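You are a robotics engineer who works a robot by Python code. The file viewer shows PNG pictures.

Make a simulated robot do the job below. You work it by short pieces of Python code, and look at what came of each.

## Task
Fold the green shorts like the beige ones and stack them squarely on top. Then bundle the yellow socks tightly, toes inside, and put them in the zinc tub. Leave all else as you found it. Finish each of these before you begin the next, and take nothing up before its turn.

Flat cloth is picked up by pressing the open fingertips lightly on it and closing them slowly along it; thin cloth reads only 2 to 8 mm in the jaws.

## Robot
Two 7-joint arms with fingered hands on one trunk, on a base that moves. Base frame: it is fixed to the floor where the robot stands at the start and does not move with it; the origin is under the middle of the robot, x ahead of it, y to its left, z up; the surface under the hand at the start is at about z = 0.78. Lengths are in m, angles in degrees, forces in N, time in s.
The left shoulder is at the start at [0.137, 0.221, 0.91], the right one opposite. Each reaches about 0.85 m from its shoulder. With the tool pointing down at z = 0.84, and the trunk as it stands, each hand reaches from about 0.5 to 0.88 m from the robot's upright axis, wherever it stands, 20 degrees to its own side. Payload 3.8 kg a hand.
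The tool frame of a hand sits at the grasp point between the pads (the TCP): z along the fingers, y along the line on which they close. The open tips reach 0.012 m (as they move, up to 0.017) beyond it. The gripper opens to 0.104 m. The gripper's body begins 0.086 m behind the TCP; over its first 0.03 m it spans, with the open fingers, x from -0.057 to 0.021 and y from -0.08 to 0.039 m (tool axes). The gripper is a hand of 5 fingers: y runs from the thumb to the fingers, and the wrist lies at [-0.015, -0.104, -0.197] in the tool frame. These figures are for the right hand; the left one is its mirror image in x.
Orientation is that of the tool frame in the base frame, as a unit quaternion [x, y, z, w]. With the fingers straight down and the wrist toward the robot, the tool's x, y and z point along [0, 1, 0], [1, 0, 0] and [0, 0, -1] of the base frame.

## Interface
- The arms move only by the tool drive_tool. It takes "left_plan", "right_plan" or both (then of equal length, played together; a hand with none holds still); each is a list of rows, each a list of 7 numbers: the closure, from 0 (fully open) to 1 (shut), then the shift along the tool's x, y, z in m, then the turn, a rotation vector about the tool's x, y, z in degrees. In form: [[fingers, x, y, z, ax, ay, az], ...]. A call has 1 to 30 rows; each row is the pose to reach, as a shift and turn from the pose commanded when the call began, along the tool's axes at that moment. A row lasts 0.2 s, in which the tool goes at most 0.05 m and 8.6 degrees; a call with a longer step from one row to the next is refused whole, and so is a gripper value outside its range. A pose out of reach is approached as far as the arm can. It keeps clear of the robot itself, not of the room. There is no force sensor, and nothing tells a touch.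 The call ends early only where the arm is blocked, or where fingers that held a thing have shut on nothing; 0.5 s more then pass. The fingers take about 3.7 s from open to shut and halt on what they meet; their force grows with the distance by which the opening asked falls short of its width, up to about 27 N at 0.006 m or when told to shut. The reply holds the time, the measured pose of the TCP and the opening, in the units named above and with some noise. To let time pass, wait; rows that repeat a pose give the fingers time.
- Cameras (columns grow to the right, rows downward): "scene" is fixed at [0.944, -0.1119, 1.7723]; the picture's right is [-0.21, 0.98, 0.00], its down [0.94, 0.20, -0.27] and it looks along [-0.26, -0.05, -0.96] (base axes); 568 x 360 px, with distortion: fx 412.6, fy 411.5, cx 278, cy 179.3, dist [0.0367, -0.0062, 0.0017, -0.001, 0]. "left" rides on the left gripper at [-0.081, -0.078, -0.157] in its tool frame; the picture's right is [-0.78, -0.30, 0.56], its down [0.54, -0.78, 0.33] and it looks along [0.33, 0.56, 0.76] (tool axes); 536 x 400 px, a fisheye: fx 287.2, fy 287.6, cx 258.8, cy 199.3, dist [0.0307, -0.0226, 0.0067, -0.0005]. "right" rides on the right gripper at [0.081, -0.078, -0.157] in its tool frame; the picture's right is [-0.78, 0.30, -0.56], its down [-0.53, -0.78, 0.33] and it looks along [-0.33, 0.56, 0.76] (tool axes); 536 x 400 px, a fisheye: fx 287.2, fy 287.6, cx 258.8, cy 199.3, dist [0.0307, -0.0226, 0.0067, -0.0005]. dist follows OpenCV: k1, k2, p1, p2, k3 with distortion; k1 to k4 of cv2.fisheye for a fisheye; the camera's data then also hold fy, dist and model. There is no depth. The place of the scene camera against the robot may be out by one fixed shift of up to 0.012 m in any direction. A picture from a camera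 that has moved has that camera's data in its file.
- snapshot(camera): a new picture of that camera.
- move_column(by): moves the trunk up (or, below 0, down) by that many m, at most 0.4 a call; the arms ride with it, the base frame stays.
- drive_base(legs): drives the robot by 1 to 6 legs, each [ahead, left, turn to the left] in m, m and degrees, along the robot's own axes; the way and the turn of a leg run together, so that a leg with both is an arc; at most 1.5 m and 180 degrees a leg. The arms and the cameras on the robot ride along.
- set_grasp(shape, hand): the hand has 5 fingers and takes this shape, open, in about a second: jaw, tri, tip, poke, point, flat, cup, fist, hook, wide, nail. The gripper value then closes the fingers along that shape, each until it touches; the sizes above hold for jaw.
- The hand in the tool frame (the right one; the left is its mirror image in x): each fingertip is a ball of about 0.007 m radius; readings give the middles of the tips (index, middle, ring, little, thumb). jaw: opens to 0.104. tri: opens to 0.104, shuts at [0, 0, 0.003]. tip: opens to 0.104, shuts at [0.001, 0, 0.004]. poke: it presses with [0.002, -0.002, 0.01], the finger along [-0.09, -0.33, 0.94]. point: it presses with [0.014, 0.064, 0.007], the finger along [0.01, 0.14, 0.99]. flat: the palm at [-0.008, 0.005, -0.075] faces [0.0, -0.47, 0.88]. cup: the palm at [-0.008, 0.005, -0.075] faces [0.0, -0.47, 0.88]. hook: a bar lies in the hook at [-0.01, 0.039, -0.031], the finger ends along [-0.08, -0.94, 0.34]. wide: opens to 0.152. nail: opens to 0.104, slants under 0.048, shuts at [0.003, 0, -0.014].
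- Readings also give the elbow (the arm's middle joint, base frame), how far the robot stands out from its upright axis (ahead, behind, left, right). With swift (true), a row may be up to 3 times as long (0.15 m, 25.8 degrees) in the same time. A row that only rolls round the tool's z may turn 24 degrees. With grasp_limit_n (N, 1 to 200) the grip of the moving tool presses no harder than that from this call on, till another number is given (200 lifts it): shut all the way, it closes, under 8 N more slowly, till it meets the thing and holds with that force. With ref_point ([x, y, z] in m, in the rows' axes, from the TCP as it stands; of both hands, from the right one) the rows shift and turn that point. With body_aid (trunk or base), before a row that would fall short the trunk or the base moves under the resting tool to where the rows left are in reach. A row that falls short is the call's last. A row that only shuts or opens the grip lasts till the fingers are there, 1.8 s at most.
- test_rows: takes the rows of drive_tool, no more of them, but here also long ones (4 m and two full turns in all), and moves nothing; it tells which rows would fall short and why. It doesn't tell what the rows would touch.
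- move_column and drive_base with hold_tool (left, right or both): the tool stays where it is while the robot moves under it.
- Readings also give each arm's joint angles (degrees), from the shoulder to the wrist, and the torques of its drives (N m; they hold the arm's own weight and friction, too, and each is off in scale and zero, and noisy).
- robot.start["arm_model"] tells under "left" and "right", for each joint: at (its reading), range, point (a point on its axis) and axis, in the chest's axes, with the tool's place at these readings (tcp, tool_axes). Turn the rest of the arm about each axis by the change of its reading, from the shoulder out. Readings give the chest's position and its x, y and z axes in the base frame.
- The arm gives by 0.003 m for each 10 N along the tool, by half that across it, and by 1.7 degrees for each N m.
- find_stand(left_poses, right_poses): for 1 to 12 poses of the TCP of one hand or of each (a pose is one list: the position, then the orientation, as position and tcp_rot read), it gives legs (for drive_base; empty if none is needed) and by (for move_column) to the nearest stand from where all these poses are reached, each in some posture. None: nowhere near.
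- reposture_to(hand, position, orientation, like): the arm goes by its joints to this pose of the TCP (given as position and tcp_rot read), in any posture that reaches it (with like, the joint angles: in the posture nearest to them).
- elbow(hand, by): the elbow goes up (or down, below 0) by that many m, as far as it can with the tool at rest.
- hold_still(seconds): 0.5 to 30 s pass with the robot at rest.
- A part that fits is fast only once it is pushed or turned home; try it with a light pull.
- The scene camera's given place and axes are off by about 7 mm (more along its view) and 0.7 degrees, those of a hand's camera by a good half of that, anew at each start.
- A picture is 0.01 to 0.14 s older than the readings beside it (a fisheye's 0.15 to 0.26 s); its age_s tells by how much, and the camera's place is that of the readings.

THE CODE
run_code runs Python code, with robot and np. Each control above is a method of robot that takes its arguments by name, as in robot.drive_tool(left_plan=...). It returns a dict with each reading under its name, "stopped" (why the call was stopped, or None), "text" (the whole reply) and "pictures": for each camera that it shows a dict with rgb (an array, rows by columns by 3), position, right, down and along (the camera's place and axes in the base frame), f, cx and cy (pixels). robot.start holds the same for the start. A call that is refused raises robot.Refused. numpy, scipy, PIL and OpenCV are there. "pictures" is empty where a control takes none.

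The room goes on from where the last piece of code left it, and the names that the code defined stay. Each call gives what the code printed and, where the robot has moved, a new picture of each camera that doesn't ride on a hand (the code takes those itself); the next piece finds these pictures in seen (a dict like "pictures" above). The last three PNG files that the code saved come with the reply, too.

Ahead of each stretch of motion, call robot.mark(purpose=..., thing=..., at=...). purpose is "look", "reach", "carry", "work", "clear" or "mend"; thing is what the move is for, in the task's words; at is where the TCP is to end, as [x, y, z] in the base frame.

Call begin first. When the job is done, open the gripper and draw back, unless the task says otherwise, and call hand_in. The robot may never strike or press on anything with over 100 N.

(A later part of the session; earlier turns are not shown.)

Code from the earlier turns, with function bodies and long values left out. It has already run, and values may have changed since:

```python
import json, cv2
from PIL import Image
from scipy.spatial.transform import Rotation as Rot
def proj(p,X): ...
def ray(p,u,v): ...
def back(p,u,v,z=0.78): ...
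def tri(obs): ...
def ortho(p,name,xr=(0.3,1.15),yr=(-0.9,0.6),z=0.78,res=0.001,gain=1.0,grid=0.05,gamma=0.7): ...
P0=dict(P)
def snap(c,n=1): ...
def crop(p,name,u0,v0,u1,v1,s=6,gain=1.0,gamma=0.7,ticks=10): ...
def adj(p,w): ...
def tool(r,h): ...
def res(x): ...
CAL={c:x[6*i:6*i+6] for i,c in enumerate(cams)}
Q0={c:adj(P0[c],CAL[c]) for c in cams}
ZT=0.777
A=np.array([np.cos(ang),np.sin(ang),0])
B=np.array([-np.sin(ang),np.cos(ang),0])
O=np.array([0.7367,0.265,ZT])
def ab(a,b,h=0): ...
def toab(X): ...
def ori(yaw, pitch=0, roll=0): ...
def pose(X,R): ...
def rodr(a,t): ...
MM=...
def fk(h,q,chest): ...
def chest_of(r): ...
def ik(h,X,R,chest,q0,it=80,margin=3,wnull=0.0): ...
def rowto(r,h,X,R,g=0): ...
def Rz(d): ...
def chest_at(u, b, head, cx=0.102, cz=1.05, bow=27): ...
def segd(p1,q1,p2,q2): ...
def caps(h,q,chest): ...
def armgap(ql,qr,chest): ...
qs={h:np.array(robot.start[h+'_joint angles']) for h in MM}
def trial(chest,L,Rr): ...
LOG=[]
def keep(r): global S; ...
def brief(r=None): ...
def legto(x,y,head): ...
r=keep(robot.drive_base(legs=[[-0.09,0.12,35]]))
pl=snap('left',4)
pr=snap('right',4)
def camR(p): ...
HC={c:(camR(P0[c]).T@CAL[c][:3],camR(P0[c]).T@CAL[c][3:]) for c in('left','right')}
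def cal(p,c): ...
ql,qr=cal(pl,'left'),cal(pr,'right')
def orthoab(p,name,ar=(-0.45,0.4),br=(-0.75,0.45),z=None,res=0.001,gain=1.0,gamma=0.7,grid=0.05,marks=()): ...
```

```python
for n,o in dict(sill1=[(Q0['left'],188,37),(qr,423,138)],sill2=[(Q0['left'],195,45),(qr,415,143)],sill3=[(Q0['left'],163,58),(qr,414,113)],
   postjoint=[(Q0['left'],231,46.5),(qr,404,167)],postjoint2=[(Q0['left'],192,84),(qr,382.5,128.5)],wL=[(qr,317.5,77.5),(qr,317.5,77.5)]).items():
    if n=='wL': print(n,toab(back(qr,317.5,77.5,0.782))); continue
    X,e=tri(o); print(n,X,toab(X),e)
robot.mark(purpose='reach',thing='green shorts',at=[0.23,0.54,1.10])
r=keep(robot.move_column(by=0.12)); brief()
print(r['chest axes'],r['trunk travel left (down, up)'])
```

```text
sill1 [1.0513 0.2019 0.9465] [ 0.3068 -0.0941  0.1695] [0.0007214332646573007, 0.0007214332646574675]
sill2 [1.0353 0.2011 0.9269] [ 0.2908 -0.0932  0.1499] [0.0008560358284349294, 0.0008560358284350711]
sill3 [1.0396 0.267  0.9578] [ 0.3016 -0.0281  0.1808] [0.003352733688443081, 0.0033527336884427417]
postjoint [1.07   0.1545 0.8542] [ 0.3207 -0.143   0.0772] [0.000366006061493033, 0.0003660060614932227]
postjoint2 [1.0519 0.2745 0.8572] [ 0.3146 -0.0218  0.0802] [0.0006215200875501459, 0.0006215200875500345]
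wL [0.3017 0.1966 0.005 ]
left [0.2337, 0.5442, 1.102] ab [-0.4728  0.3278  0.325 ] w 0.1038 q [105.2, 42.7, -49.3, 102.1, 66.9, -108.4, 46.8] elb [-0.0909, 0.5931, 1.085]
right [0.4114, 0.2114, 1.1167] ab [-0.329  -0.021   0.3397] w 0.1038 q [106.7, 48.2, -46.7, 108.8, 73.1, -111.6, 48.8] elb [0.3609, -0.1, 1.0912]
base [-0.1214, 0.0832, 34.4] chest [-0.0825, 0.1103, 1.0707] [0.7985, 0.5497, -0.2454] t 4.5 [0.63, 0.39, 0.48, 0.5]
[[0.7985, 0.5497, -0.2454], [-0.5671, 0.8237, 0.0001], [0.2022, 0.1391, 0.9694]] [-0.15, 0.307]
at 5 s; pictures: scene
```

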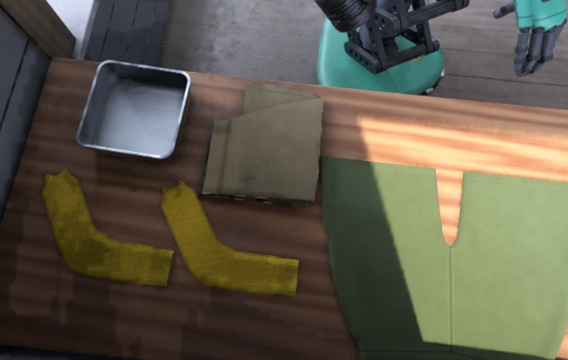

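```python
sc=cal(snap('scene',3),'scene')
bx,by,bh=S['robot x, y, heading']; n=Rz(bh)@np.array([0,1,0.]); f=Rz(bh)@np.array([1,0,0.])
crop(sc,'a.png',290,0,470,110,s=7,gain=1.3)
for uv in[(409,63),(412,66)]:
    d=ray(sc,*uv); t=((np.array([bx,by,0])-sc['position'])@n)/(d@n); X=sc['position']+t*d; print('knee',(X-[bx,by,0])@f,X[2])
CH=dict(cx=0.047,cz=1.0707,bow=14.2)
qs={h:np.array(S[h+'_joint angles']) for h in MM}
def show(tag,c,L,Rr):
    ql,el,qr,er,g=trial(c,L,Rr)
    return f'{tag}: eL{el*1e3:.0f} ({ql[3]:.0f},{ql[5]:.0f}) eR{er*1e3:.0f} ({qr[3]:.0f},{qr[5]:.0f}) g{g:.2f}'
d=0.15
for u in(-0.05,0.0):
  for head in(10,20,30):
    for b in(-0.05,0.05):
        c=chest_at(u,b,head,**CH)
        print('pull',u,head,b,[show(a,c,(ab(a,0.17,0.015),ori(5.7)),(ab(a,-0.17,0.015),ori(5.7))) for a in(-0.115,-0.115-d)])
for u in(0.06,0.10):
  for head in(25,35,45):
    print('start',u,head,[show(b,chest_at(u,b,head,**CH),(ab(-0.16-d,0.295,0.012),ori(-84.3)),(ab(0.26-d,0.175,0.012),ori(95.7))) for b in(-0.1,0,0.1,0.2)])
    print('  end',u,head,[show(b,chest_at(u,b,head,**CH),(ab(-0.16-d,-0.295,0.03),ori(-84.3)),(ab(0.26-d,-0.175,0.03),ori(95.7,30))) for b in(-0.6,-0.5,-0.4,-0.3)])
```

```text
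knee 0.1851702081950231 0.42566455190600005
knee 0.20362889615107901 0.4334879388460646
pull -0.05 10 -0.05 ['-0.115: eL0 (67,-63) eR0 (91,-71) g0.13', '-0.265: eL0 (111,-73) eR0 (127,-79) g0.13']
pull -0.05 10 0.05 ['-0.115: eL0 (64,-66) eR0 (92,-64) g0.13', '-0.265: eL0 (108,-80) eR0 (128,-63) g0.13']
pull -0.05 20 -0.05 ['-0.115: eL0 (49,-59) eR0 (101,-69) g0.13', '-0.265: eL0 (101,-72) eR0 (135,-73) g0.13']
pull -0.05 20 0.05 ['-0.115: eL0 (43,-59) eR0 (100,-58) g0.13', '-0.265: eL0 (98,-77) eR0 (134,-52) g0.13']
pull -0.05 30 -0.05 ['-0.115: eL7 (18,-46) eR0 (108,-62) g0.13', '-0.265: eL0 (90,-69) eR0 (141,-62) g0.13']
pull -0.05 30 0.05 ['-0.115: eL21 (34,-48) eR0 (106,-47) g0.14', '-0.265: eL0 (87,-73) eR0 (138,-43) g0.13']
pull 0.0 10 -0.05 ['-0.115: eL0 (84,-67) eR0 (104,-74) g0.13', '-0.265: eL0 (122,-75) eR0 (137,-82) g0.13']
pull 0.0 10 0.05 ['-0.115: eL0 (81,-71) eR0 (105,-65) g0.13', '-0.265: eL0 (119,-84) eR0 (138,-61) g0.13']
pull 0.0 20 -0.05 ['-0.115: eL0 (71,-64) eR0 (113,-71) g0.13', '-0.265: eL0 (113,-75) eR13 (141,-76) g0.13']
pull 0.0 20 0.05 ['-0.115: eL0 (67,-67) eR0 (113,-56) g0.13', '-0.265: eL0 (110,-82) eR10 (141,-49) g0.13']
pull 0.0 30 -0.05 ['-0.115: eL0 (53,-60) eR0 (120,-61) g0.13', '-0.265: eL0 (103,-73) eR36 (141,-61) g0.13']
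pull 0.0 30 0.05 ['-0.115: eL0 (49,-61) eR0 (118,-45) g0.13', '-0.265: eL0 (100,-78) eR23 (141,-38) g0.14']
start 0.06 25 ['-0.1: eL0 (84,-95) eR85 (8,-54) g0.26', '0: eL0 (97,-88) eR56 (20,-64) g0.28', '0.1: eL0 (103,-82) eR36 (5,-72) g0.24', '0.2: eL0 (104,-77) eR26 (5,-79) g0.19']
  end 0.06 25 ['-0.6: eL0 (96,-90) eR128 (23,-34) g0.12', '-0.5: eL0 (104,-84) eR87 (7,-49) g0.15', '-0.4: eL0 (105,-79) eR56 (20,-58) g0.12', '-0.3: eL0 (101,-74) eR39 (5,-71) g0.08']
start 0.06 35 ['-0.1: eL0 (71,-98) eR58 (20,-61) g0.28', '0: eL0 (85,-91) eR30 (20,-69) g0.29', '0.1: eL0 (92,-84) eR12 (11,-76) g0.23', '0.2: eL0 (94,-78) eR6 (11,-83) g0.18']
  end 0.06 35 ['-0.6: eL0 (85,-93) eR100 (5,-44) g0.15', '-0.5: eL0 (93,-86) eR58 (20,-53) g0.16', '-0.4: eL0 (94,-80) eR31 (7,-66) g0.11', '-0.3: eL0 (90,-75) eR17 (5,-76) g0.07']
start 0.06 45 ['-0.1: eL0 (54,-99) eR33 (21,-65) g0.30', '0: eL0 (72,-92) eR8 (11,-74) g0.27', '0.1: eL0 (80,-86) eR0 (28,-79) g0.24', '0.2: eL0 (82,-80) eR0 (31,-82) g0.18']
  end 0.06 45 ['-0.6: eL0 (71,-94) eR65 (9,-48) g0.18', '-0.5: eL0 (80,-88) eR32 (20,-58) g0.15', '-0.4: eL0 (83,-81) eR9 (11,-70) g0.10', '-0.3: eL0 (80,-76) eR0 (11,-79) g0.05']
start 0.1 25 ['-0.1: eL0 (94,-93) eR60 (20,-58) g0.28', '0: eL0 (106,-86) eR28 (20,-67) g0.30', '0.1: eL0 (113,-81) eR7 (11,-76) g0.25', '0.2: eL0 (114,-76) eR0 (24,-82) g0.21']
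  end 0.1 25 ['-0.6: eL0 (106,-88) eR106 (5,-41) g0.15', '-0.5: eL0 (113,-83) eR59 (20,-50) g0.17', '-0.4: eL0 (115,-78) eR28 (5,-64) g0.13', '-0.3: eL0 (110,-74) eR9 (11,-73) g0.09']
start 0.1 35 ['-0.1: eL0 (83,-97) eR32 (20,-63) g0.30', '0: eL0 (96,-90) eR2 (11,-73) g0.29', '0.1: eL0 (103,-84) eR0 (41,-76) g0.27', '0.2: eL0 (104,-78) eR0 (47,-79) g0.21']
  end 0.1 35 ['-0.6: eL0 (95,-92) eR69 (7,-45) g0.19', '-0.5: eL0 (103,-86) eR29 (22,-54) g0.17', '-0.4: eL0 (105,-80) eR2 (11,-68) g0.12', '-0.3: eL0 (101,-74) eR0 (37,-70) g0.09']
start 0.1 45 ['-0.1: eL0 (69,-99) eR6 (11,-68) g0.32', '0: eL0 (84,-92) eR0 (45,-72) g0.32', '0.1: eL0 (92,-85) eR0 (56,-72) g0.26', '0.2: eL0 (94,-79) eR0 (57,-72) g0.20']
  end 0.1 45 ['-0.6: eL0 (84,-94) eR40 (20,-49) g0.20', '-0.5: eL0 (92,-87) eR4 (11,-62) g0.16', '-0.4: eL0 (95,-81) eR0 (43,-61) g0.14', '-0.3: eL0 (91,-75) eR0 (51,-62) g0.10']
at 5 s; pictures: a.png
```

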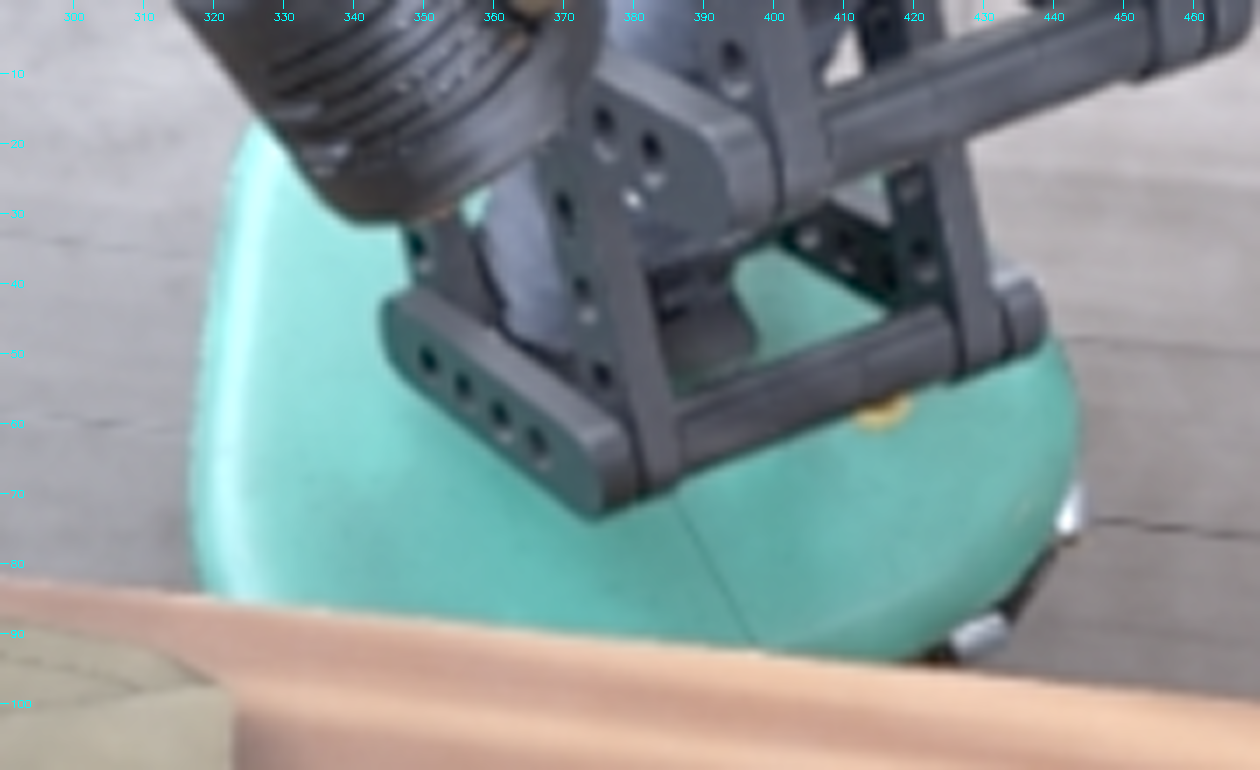

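```python
from scipy.spatial.transform import Slerp
from scipy.interpolate import CubicSpline, PchipInterpolator
HS=('left','right'); CMD={}; G={'left':0.,'right':0.}
def sync(hs=HS):
    for h in hs: CMD[h]=tool(S,h)
def stand(u,b,head):
    p=u*A+(b+O@B)*B; return p[0],p[1],head+5.7
def arcleg(x,y,head):
    a,l,t=legto(x,y,head); th=np.radians(t)
    s=1 if abs(th)<1e-6 else (th/2)/np.sin(th/2)
    v=Rz(-t/2)@np.array([a,l,0])*s
    return [float(v[0]),float(v[1]),float(t)]
def drive(u,b,head,**k):
    r=keep(robot.drive_base(legs=[arcleg(*stand(u,b,head))],**k)); sync(); return r
def mkpath(h,wps,ns,ease=True):
    # wps: list of (X,R,g); ns: rows for each stretch; smooth curve through them
    X0,Rc=CMD[h]; Xs=[X0]; Rs=[Rc]; gs=[G[h]]
    for X,R,g in wps:
        Xs.append(Xs[-1] if X is None else np.asarray(X,float)); Rs.append(Rs[-1] if R is None else R); gs.append(gs[-1] if g is None else g)
    T=np.concatenate([[0],np.cumsum(ns)]).astype(float); N=int(T[-1]); t=np.arange(1,N+1,dtype=float)
    if ease and N>=4:
        s=t/N; t=N*(0.5*s+0.5*(3*s*s-2*s**3))
    t=np.clip(t,0,N)
    P=(PchipInterpolator(T,np.array(Xs))(t) if len(wps)>1 else Xs[0]+(Xs[1]-Xs[0])*(t/N)[:,None])
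    RR=Slerp(T,Rot.concatenate(Rs))(t); gg=np.interp(t,T,gs)
    return [(P[i],RR[i],float(gg[i])) for i in range(N)]
def rows_of(h,path):
    X0,Rc=CMD[h]
    return [[float(np.clip(g,0,1))]+list(map(float,Rc.inv().apply(X-X0)))+list(map(float,(Rc.inv()*R).as_rotvec(degrees=True))) for X,R,g in path]
def play(paths,test=False,**k):
    N=len(next(iter(paths.values())))
    if test:
        idx=sorted(set(np.linspace(0,N-1,min(N,30)).round().astype(int)))
        t=robot.test_rows(**{h+'_plan':rows_of(h,[p[i] for i in idx]) for h,p in paths.items()})['text']
        for h,p in paths.items():
            q=[(CMD[h][0],CMD[h][1],0)]+p
            print(h,'max step',max(np.linalg.norm(q[i+1][0]-q[i][0]) for i in range(N)).round(4),max(np.degrees((q[i+1][1]*q[i][1].inv()).magnitude()) for i in range(N)).round(1))
        print(t); return t
    for i in range(0,N,30):
        seg={h:p[i:i+30] for h,p in paths.items()}
        r=keep(robot.drive_tool(**{h+'_plan':rows_of(h,p) for h,p in seg.items()},**k))
        for h,p in seg.items(): CMD[h]=(p[-1][0],p[-1][1]); G[h]=p[-1][2]
        if r['stopped'] or 'short' in r['text']:
            print(r['text']); sync(); break
    return r
def go(ns,left=None,right=None,test=False,ease=True,**k):
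    if np.isscalar(ns): ns=[ns]
    P={h:mkpath(h,w if isinstance(w,list) else [w],ns,ease) for h,w in(('left',left),('right',right)) if w is not None}
    return play(P,test,**k)
def err(hs=HS):
    for h in hs:
        X,R=tool(S,h); print(h,'ab',toab(X),'err mm',((X-CMD[h][0])*1e3).round(1),'rot',(R*CMD[h][1].inv()).as_rotvec(degrees=True).round(1),'w',S[h+'_grip_width'],'tq',S[h+'_joint torques'])
robot.mark(purpose='reach',thing='green shorts',at=list(ab(-0.115,0.17,0.04)))
drive(-0.055,-0.03,17); brief()
L=[(ab(-0.16,0.18,0.14),ori(10),0),(ab(-0.115,0.17,0.04),ori(5.7),0)]; Rr=[(ab(-0.14,-0.16,0.14),ori(10),0),(ab(-0.115,-0.17,0.04),ori(5.7),0)]
t=go([8,4],L,Rr,test=True)
```

```text
left [0.3706, 0.5327, 1.1035] ab [-0.3377  0.3027  0.3265] w 0.1038 q [105.4, 42.7, -49.3, 102.1, 67.0, -108.4, 46.8] elb [0.063, 0.647, 1.0859]
right [0.4767, 0.1706, 1.1181] ab [-0.2681 -0.0681  0.3411] w 0.1038 q [106.8, 48.2, -46.8, 108.7, 73.2, -111.7, 48.8] elb [0.3651, -0.124, 1.0919]
base [-0.0661, 0.1562, 22.7] chest [-0.0272, 0.1722, 1.0708] [0.8939, 0.3757, -0.2447] t 6.4 [0.63, 0.35, 0.48, 0.5]
left max step 0.043 2.0
right max step 0.0384 2.0
every row is in reach
left fingertips at the last pose, as now bent (base frame): [[0.664, 0.422, 0.815], [0.663, 0.439, 0.814], [0.662, 0.456, 0.818], [0.658, 0.471, 0.837], [0.547, 0.417, 0.816]]
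right fingertips at the last pose, as now bent (base frame): [[0.695, 0.096, 0.815], [0.698, 0.079, 0.814], [0.7, 0.062, 0.818], [0.699, 0.047, 0.837], [0.58, 0.078, 0.816]]
at 6 s; pictures: scene
```

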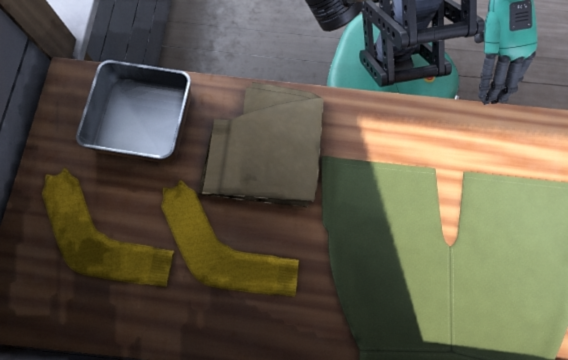

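```python
pa={c:snap(c,3) for c in HS}
L[-1]=(ab(-0.115,0.17,0.03),ori(5.7),0); Rr[-1]=(ab(-0.115,-0.17,0.03),ori(5.7),0)
go([8,4],L,Rr); err(); brief()
def look(n=3,gain=1.4,cs=('left','right')):
    out={}
    for c in cs:
        p=snap(c,n); out[c]=cal(p,c)
        crop(p,c+'.png',0,0,p['rgb'].shape[1],p['rgb'].shape[0],s=2 if c!='scene' else 3,gain=gain,ticks=50)
    return out
pb=look(cs=('left','right','scene'))
```

```text
left ab [-0.1148  0.1695  0.0304] err mm [ 0.2 -0.4  0.4] rot [0.2 0.  0.1] w 0.1038 tq [19.57, -0.26, 6.0, 3.17, -0.26, 0.69, 0.05]
right ab [-0.1153 -0.1704  0.0315] err mm [-0.3 -0.4  1.5] rot [-0.1  0.1  0.1] w 0.1038 tq [13.53, 3.78, 8.13, 0.83, -0.55, 0.37, -0.05]
left [0.6056, 0.4223, 0.8074] ab [-0.1148  0.1695  0.0304] w 0.1038 q [89.6, 7.6, -72.6, 53.0, 51.6, -60.3, 29.8] elb [0.182, 0.5112, 0.9971]
right [0.6389, 0.084, 0.8085] ab [-0.1153 -0.1704  0.0315] w 0.1038 q [73.7, 62.7, -60.9, 97.8, 48.2, -69.3, 52.8] elb [0.321, -0.19, 0.9939]
base [-0.0661, 0.1562, 22.7] chest [-0.0277, 0.1718, 1.071] [0.894, 0.3757, -0.2439] t 9.8 [0.8, 0.35, 0.34, 0.54]
at 10 s; pictures: scene, left.png, right.png, scene.png
```

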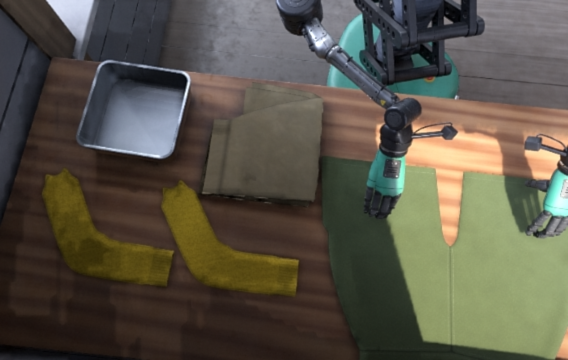

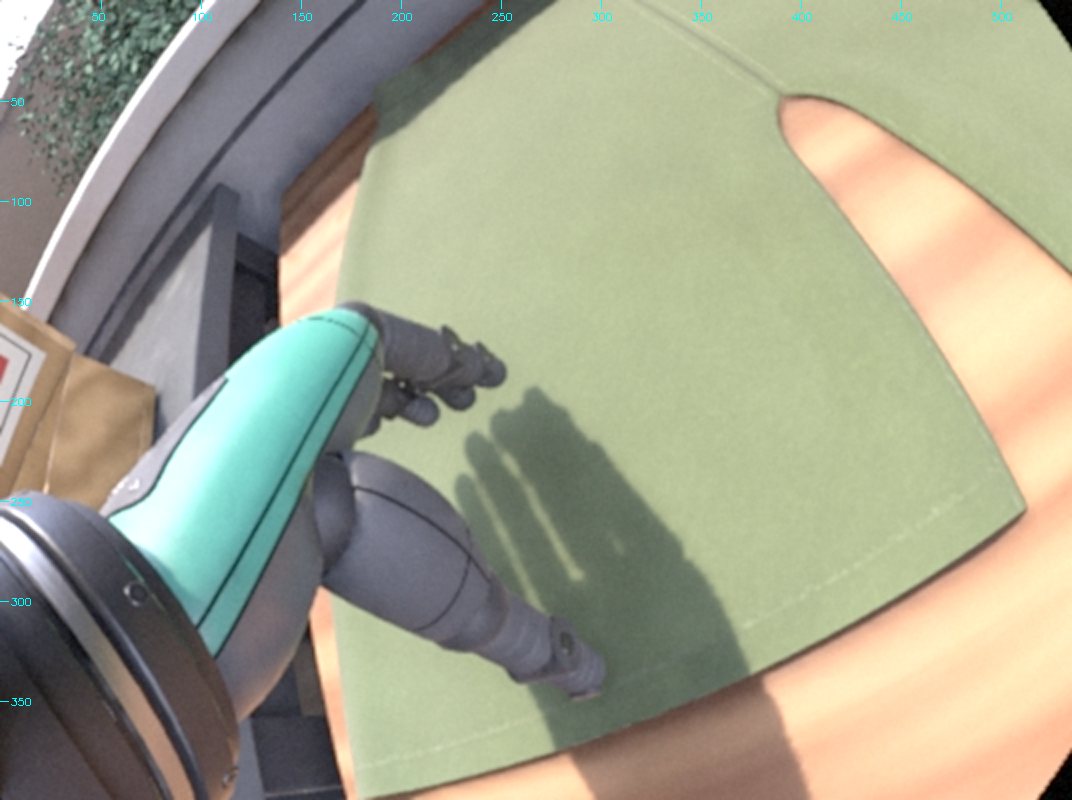

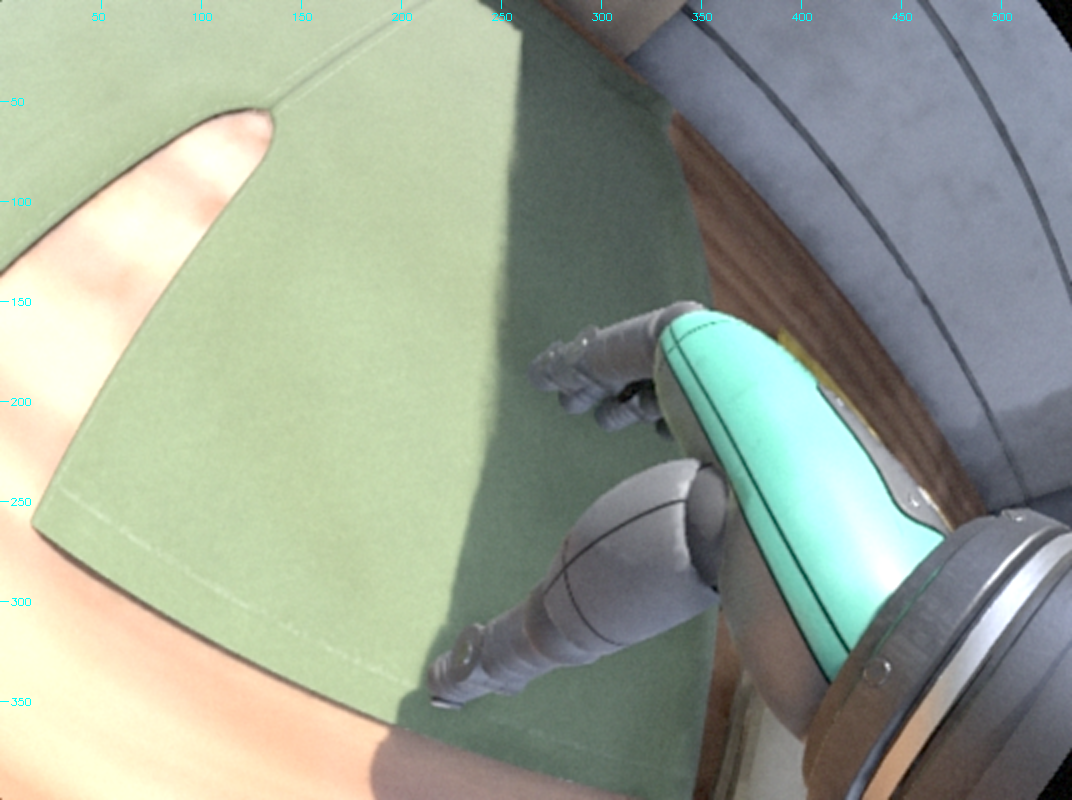

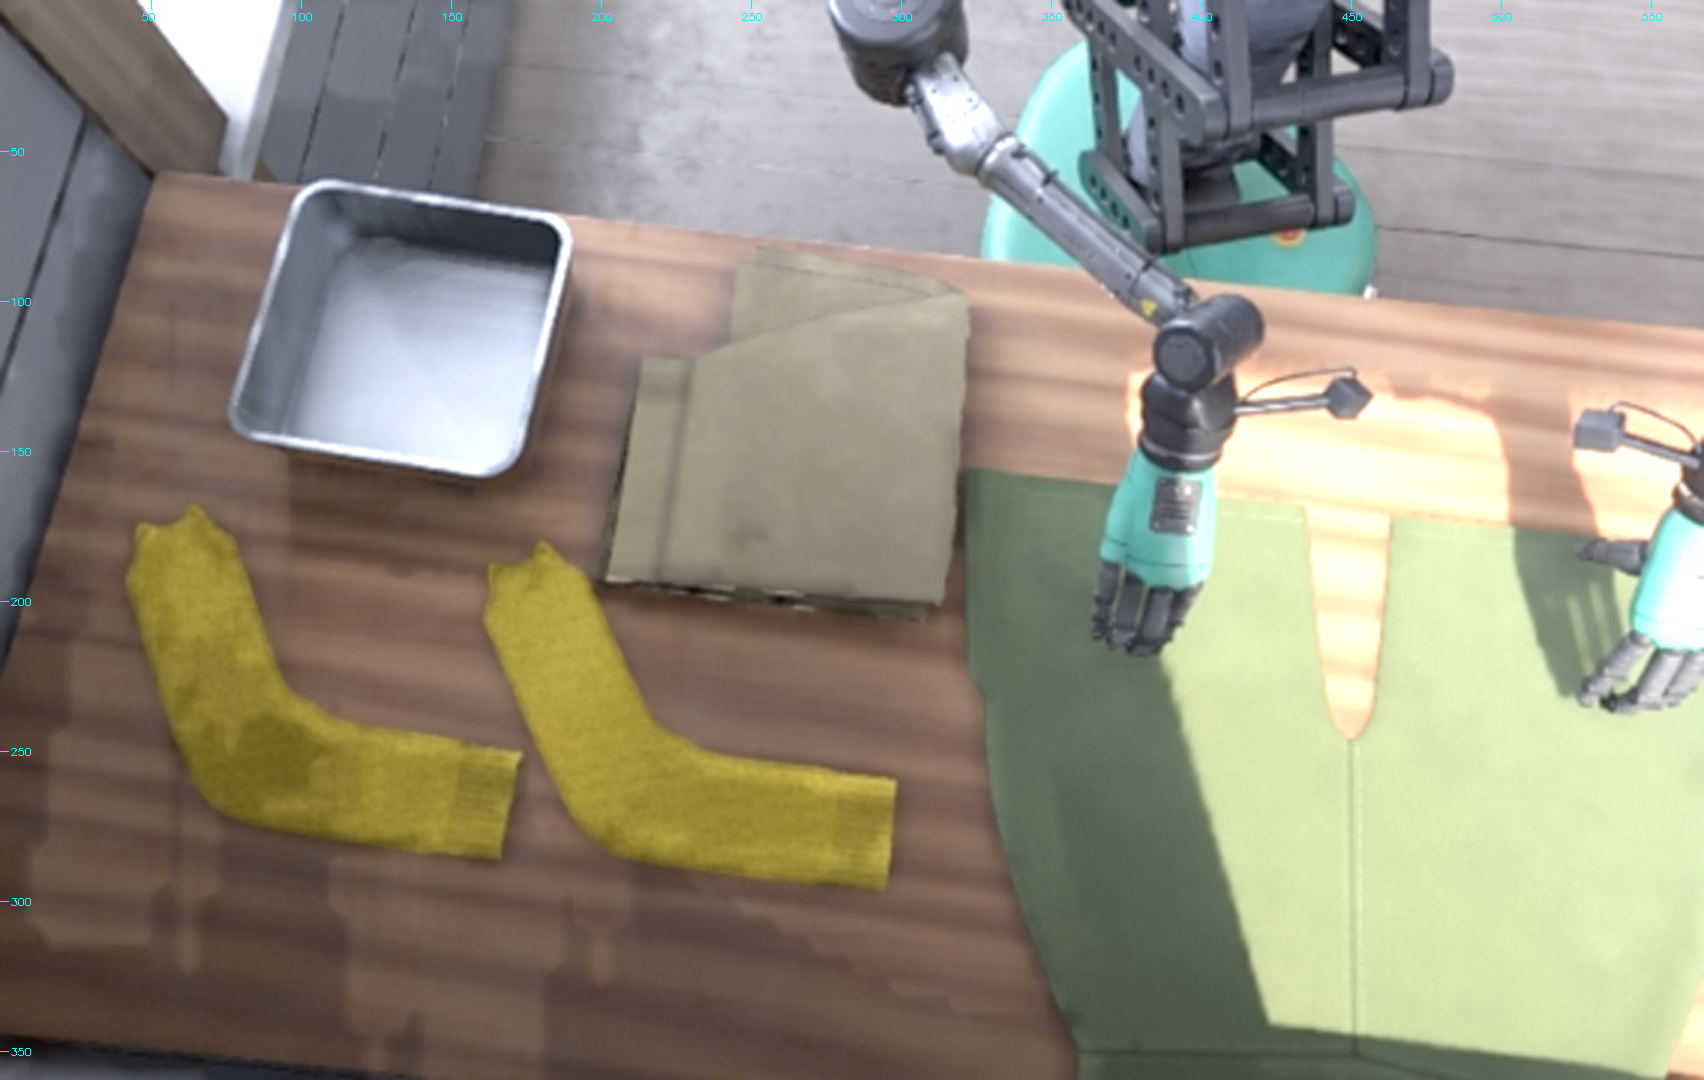

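```python
print(toab(tri([(pb['left'],391,48.5),(pb['right'],134.5,55)])[0]))
for c,uv in[('left',(512.5,254)),('right',(16,261)),('left',(391,48.5)),('right',(134.5,55))]:
    print(c,[toab(back(pb[c],*uv,z)) for z in(0.772,0.777,0.782)])
def tipz(h): return np.array(S[h+'_fingertips'])[:,2]
robot.mark(purpose='reach',thing='green shorts',at=list(ab(-0.115,0.17,0.011)))
for hh in(0.019,0.015,0.012):
    go(2 if hh>0.018 else 1,(ab(-0.115,0.17,hh),None,0),(ab(-0.115,-0.17,hh),None,0)); print(hh); err(); print(tipz('left'),tipz('right'))
```

```text
[-0.0001 -0.0057 -0.0001]
left [array([-0.1926,  0.0279, -0.005 ]), array([-0.1927,  0.0295,  0.    ]), array([-0.1927,  0.031 ,  0.005 ])]
right [array([-0.1938, -0.0386, -0.005 ]), array([-0.1937, -0.0399,  0.    ]), array([-0.1937, -0.0412,  0.005 ])]
left [array([ 0.0073, -0.0086, -0.005 ]), array([ 0.0021, -0.0061,  0.    ]), array([-0.003 , -0.0037,  0.005 ])]
right [array([ 0.0024, -0.0041, -0.005 ]), array([-0.0026, -0.0063,  0.    ]), array([-0.0076, -0.0085,  0.005 ])]
0.019
left ab [-0.1144  0.1697  0.0199] err mm [ 0.6 -0.2  0.9] rot [0.2 0.  0.1] w 0.1038 tq [19.47, -0.43, 5.82, 3.39, -0.23, 0.69, 0.06]
right ab [-0.116  -0.1705  0.0201] err mm [-1.  -0.6  1.1] rot [-0.   0.2  0.2] w 0.1038 tq [13.61, 3.96, 7.89, 1.12, -0.6, 0.35, 0.01]
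[ 0.0036  0.004  -0.0001 -0.019   0.0023] [ 0.0034  0.0039  0.     -0.0194  0.0018]
0.015
left ab [-0.1144  0.1695  0.016 ] err mm [ 0.6 -0.4  1. ] rot [ 0.2 -0.1  0.1] w 0.1035 tq [18.75, -0.71, 5.77, 3.19, -0.24, 0.71, 0.06]
right ab [-0.1152 -0.1704  0.0166] err mm [-0.2 -0.4  1.6] rot [-0.   0.2  0.2] w 0.1038 tq [13.28, 4.52, 7.86, 1.47, -0.65, 0.44, 0.05]
[ 0.0036  0.004  -0.0001 -0.019   0.0023] [ 0.0034  0.0039  0.     -0.0194  0.0018]
0.012
left ab [-0.1146  0.1696  0.0149] err mm [ 0.4 -0.3  2.9] rot [ 0.3 -0.3  0.1] w 0.1035 tq [17.03, -0.06, 4.73, 2.9, -0.16, 0.37, 0.09]
right ab [-0.1157 -0.1707  0.0136] err mm [-0.7 -0.7  1.6] rot [0.  0.  0.2] w 0.1038 tq [12.71, 4.67, 7.68, 1.52, -0.59, 0.38, 0.01]
[ 0.0036  0.004  -0.0001 -0.019   0.0023] [ 0.0034  0.0039  0.     -0.0194  0.0018]
at 12 s; pictures: scene
```

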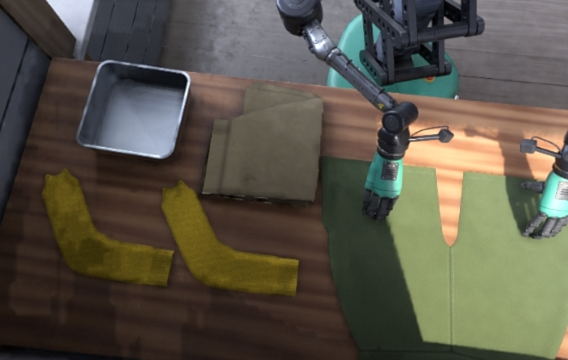

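```python
go(1,None,(ab(-0.115,-0.17,0.0095),None,0)); err(['right'])
def force(h,tq0,r=None):
    r=r or S
    p,R,pts,axs=fk(h,r[h+'_joint angles'],chest_of(r)); J=np.cross(axs,p-pts)
    dt=np.array(r[h+'_joint torques'])-np.array(tq0); w=np.array([1,1,1,1,3,3,3.])
    return np.linalg.lstsq(-J*w[:,None],dt*w,rcond=None)[0].round(1)
print(force('left',[19.47,-0.43,5.82,3.39,-0.23,0.69,0.06]),force('right',[13.28,4.52,7.86,1.47,-0.65,0.44,0.05]))
```

```text
right ab [-0.1158 -0.1706  0.0126] err mm [-0.8 -0.7  3.1] rot [ 0.  -0.2  0.1] w 0.1038 tq [11.63, 4.81, 7.13, 1.65, -0.44, 0.29, -0.06]
[-0.7  0.2  4.1] [0.7 0.2 1.9]
at 13 s; pictures: scene
```

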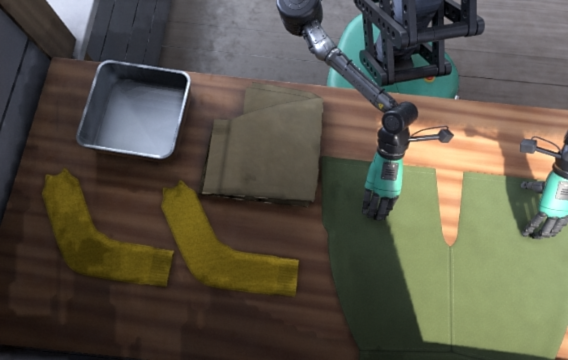

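```python
robot.mark(purpose='work',thing='green shorts (slide into reach)',at=list(ab(-0.295,0.174,0.012)))
go(6,(ab(-0.175,0.174,0.0115),None,0),(ab(-0.175,-0.166,0.0085),None,0)); err()
pb=look(); sc=cal(snap('scene',3),'scene'); _=orthoab(sc,'a.png',gain=1.2)
```

```text
left ab [-0.174   0.1738  0.0156] err mm [ 1.  -0.1  4.1] rot [ 0.4 -0.8  0.1] w 0.0989 tq [14.15, -0.21, 5.0, 2.49, 0.26, -0.42, 0.01]
right ab [-0.1755 -0.1664  0.0124] err mm [-0.5 -0.4  3.9] rot [ 0.1 -0.4  0.2] w 0.0989 tq [8.56, 4.72, 5.61, 1.04, 0.12, -0.31, -0.04]
at 14 s; pictures: scene, left.png, right.png, a.png
```

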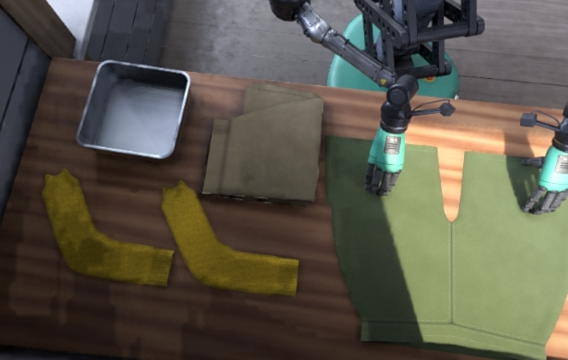

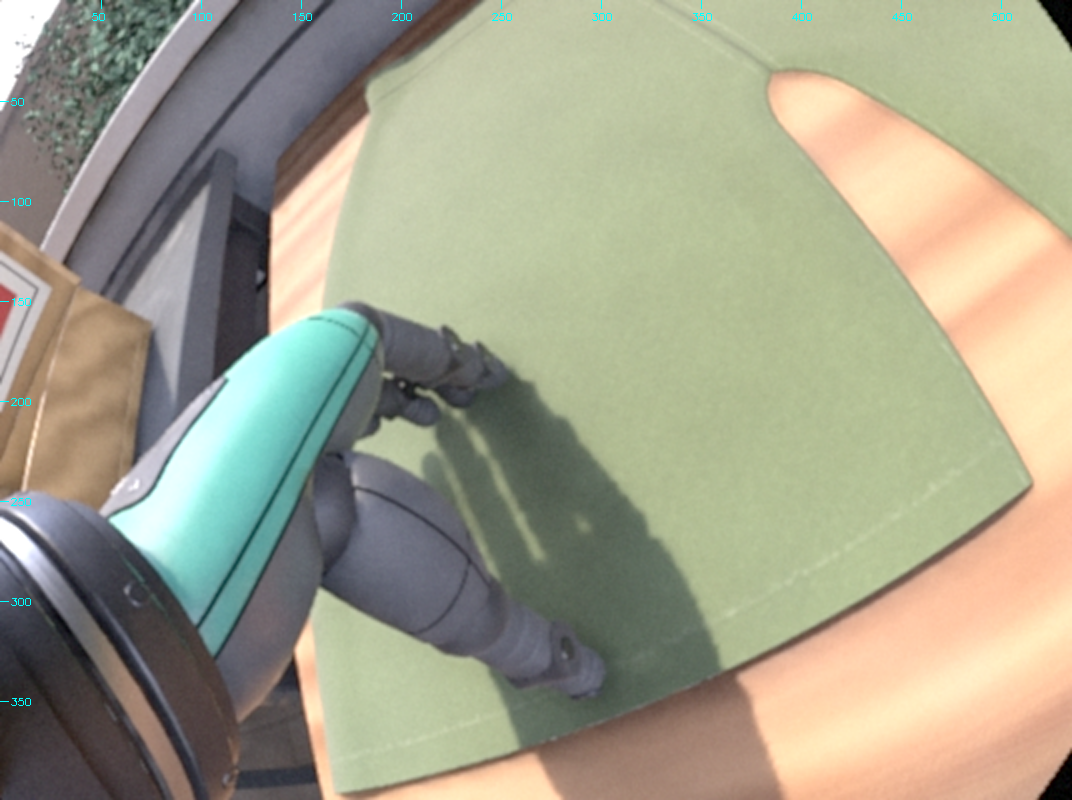

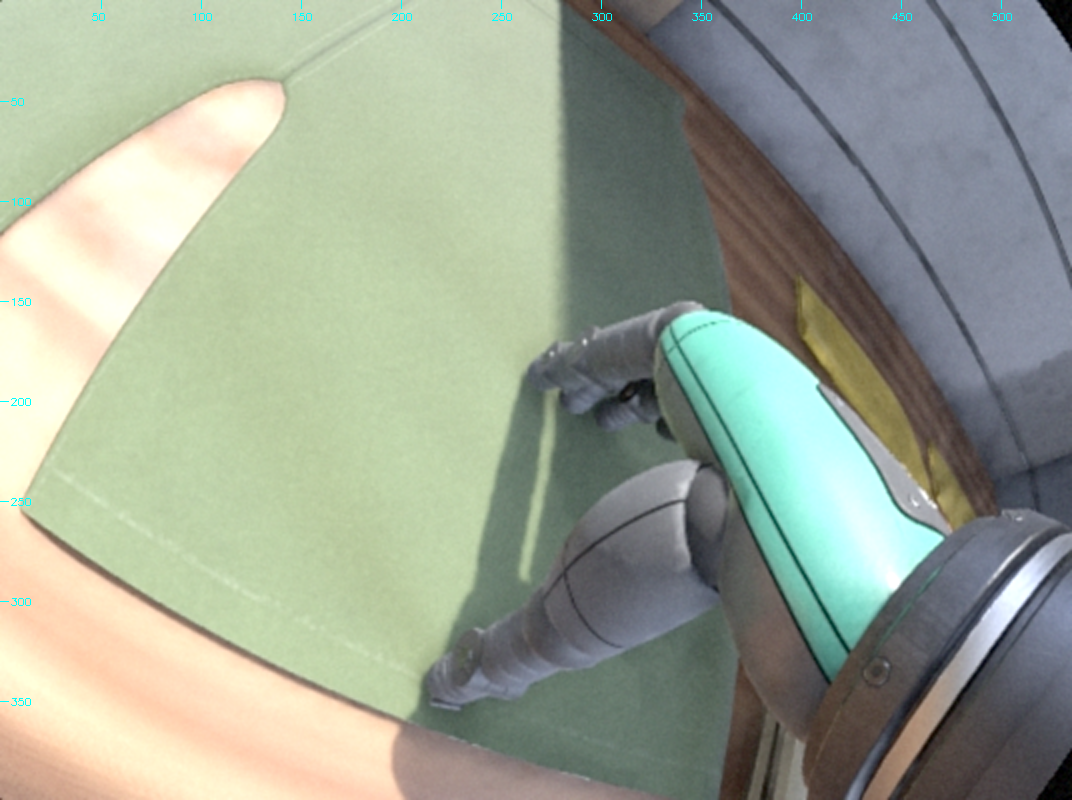

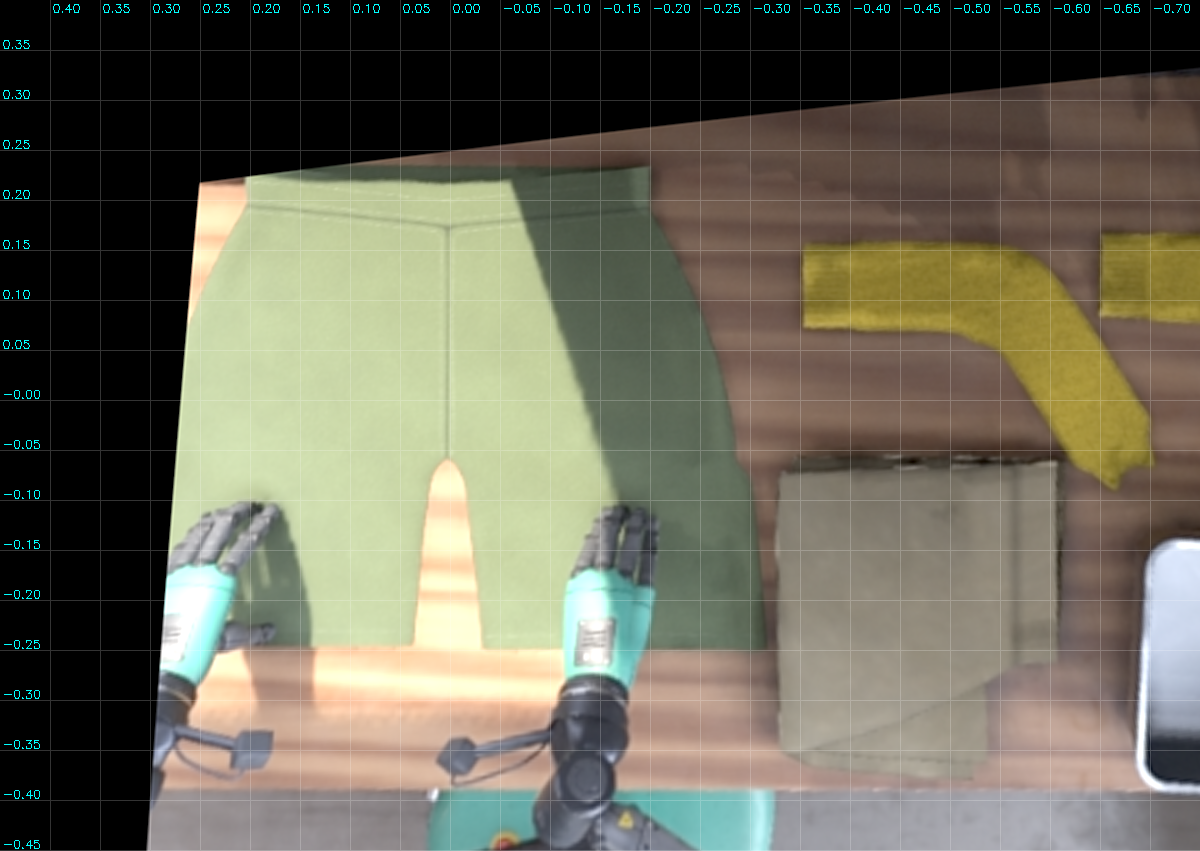

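```python
go(8,(ab(-0.29,0.174,0.012),None,0),(ab(-0.29,-0.166,0.009),None,0)); err()
robot.mark(purpose='clear',thing='green shorts',at=list(ab(-0.28,0.19,0.09)))
go(4,(ab(-0.28,0.19,0.09),None,0.15),(ab(-0.25,-0.14,0.09),None,0.15)); err()
TIPS={0:robot.start['right_fingertips'],0.15:S['right_fingertips']}; print(S['right_fingertips'],S['left_fingertips'])
pb=look(); sc=cal(snap('scene',3),'scene'); _=orthoab(sc,'a.png',gain=1.2)
```

```text
left ab [-0.2888  0.1734  0.0165] err mm [ 1.2 -0.4  4.5] rot [-0.  -1.1  0.1] w 0.0945 tq [10.74, 1.33, 4.58, 2.63, 0.57, -0.3, 0.02]
right ab [-0.2901 -0.1659  0.0133] err mm [-0.1  0.1  4.3] rot [-0.1 -0.4  0.2] w 0.0967 tq [4.69, 4.76, 4.1, 1.22, 0.32, -0.29, -0.04]
left ab [-0.2803  0.1896  0.0905] err mm [-0.2 -0.5  0.5] rot [ 0.  -0.2  0.1] w 0.0883 tq [15.04, 0.66, 8.02, 2.26, -0.49, 0.58, 0.05]
right ab [-0.2503 -0.1398  0.09  ] err mm [-0.3  0.1  0. ] rot [-0.   0.2  0.1] w 0.0893 tq [9.55, 3.33, 7.43, -0.08, -0.81, 0.25, -0.01]
[[0.0054, 0.0524, 0.0031], [-0.0107, 0.0517, 0.0043], [-0.0266, 0.0518, -0.0003], [-0.0426, 0.0523, -0.0156], [0.0003, -0.0521, 0.0033]] [[-0.0062, 0.0518, 0.0043], [0.0115, 0.0507, 0.0035], [0.0274, 0.0513, 0.0002], [0.0425, 0.0499, -0.0149], [0.0002, -0.0532, 0.0025]]
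at 19 s; pictures: scene, left.png, right.png, a.png
```

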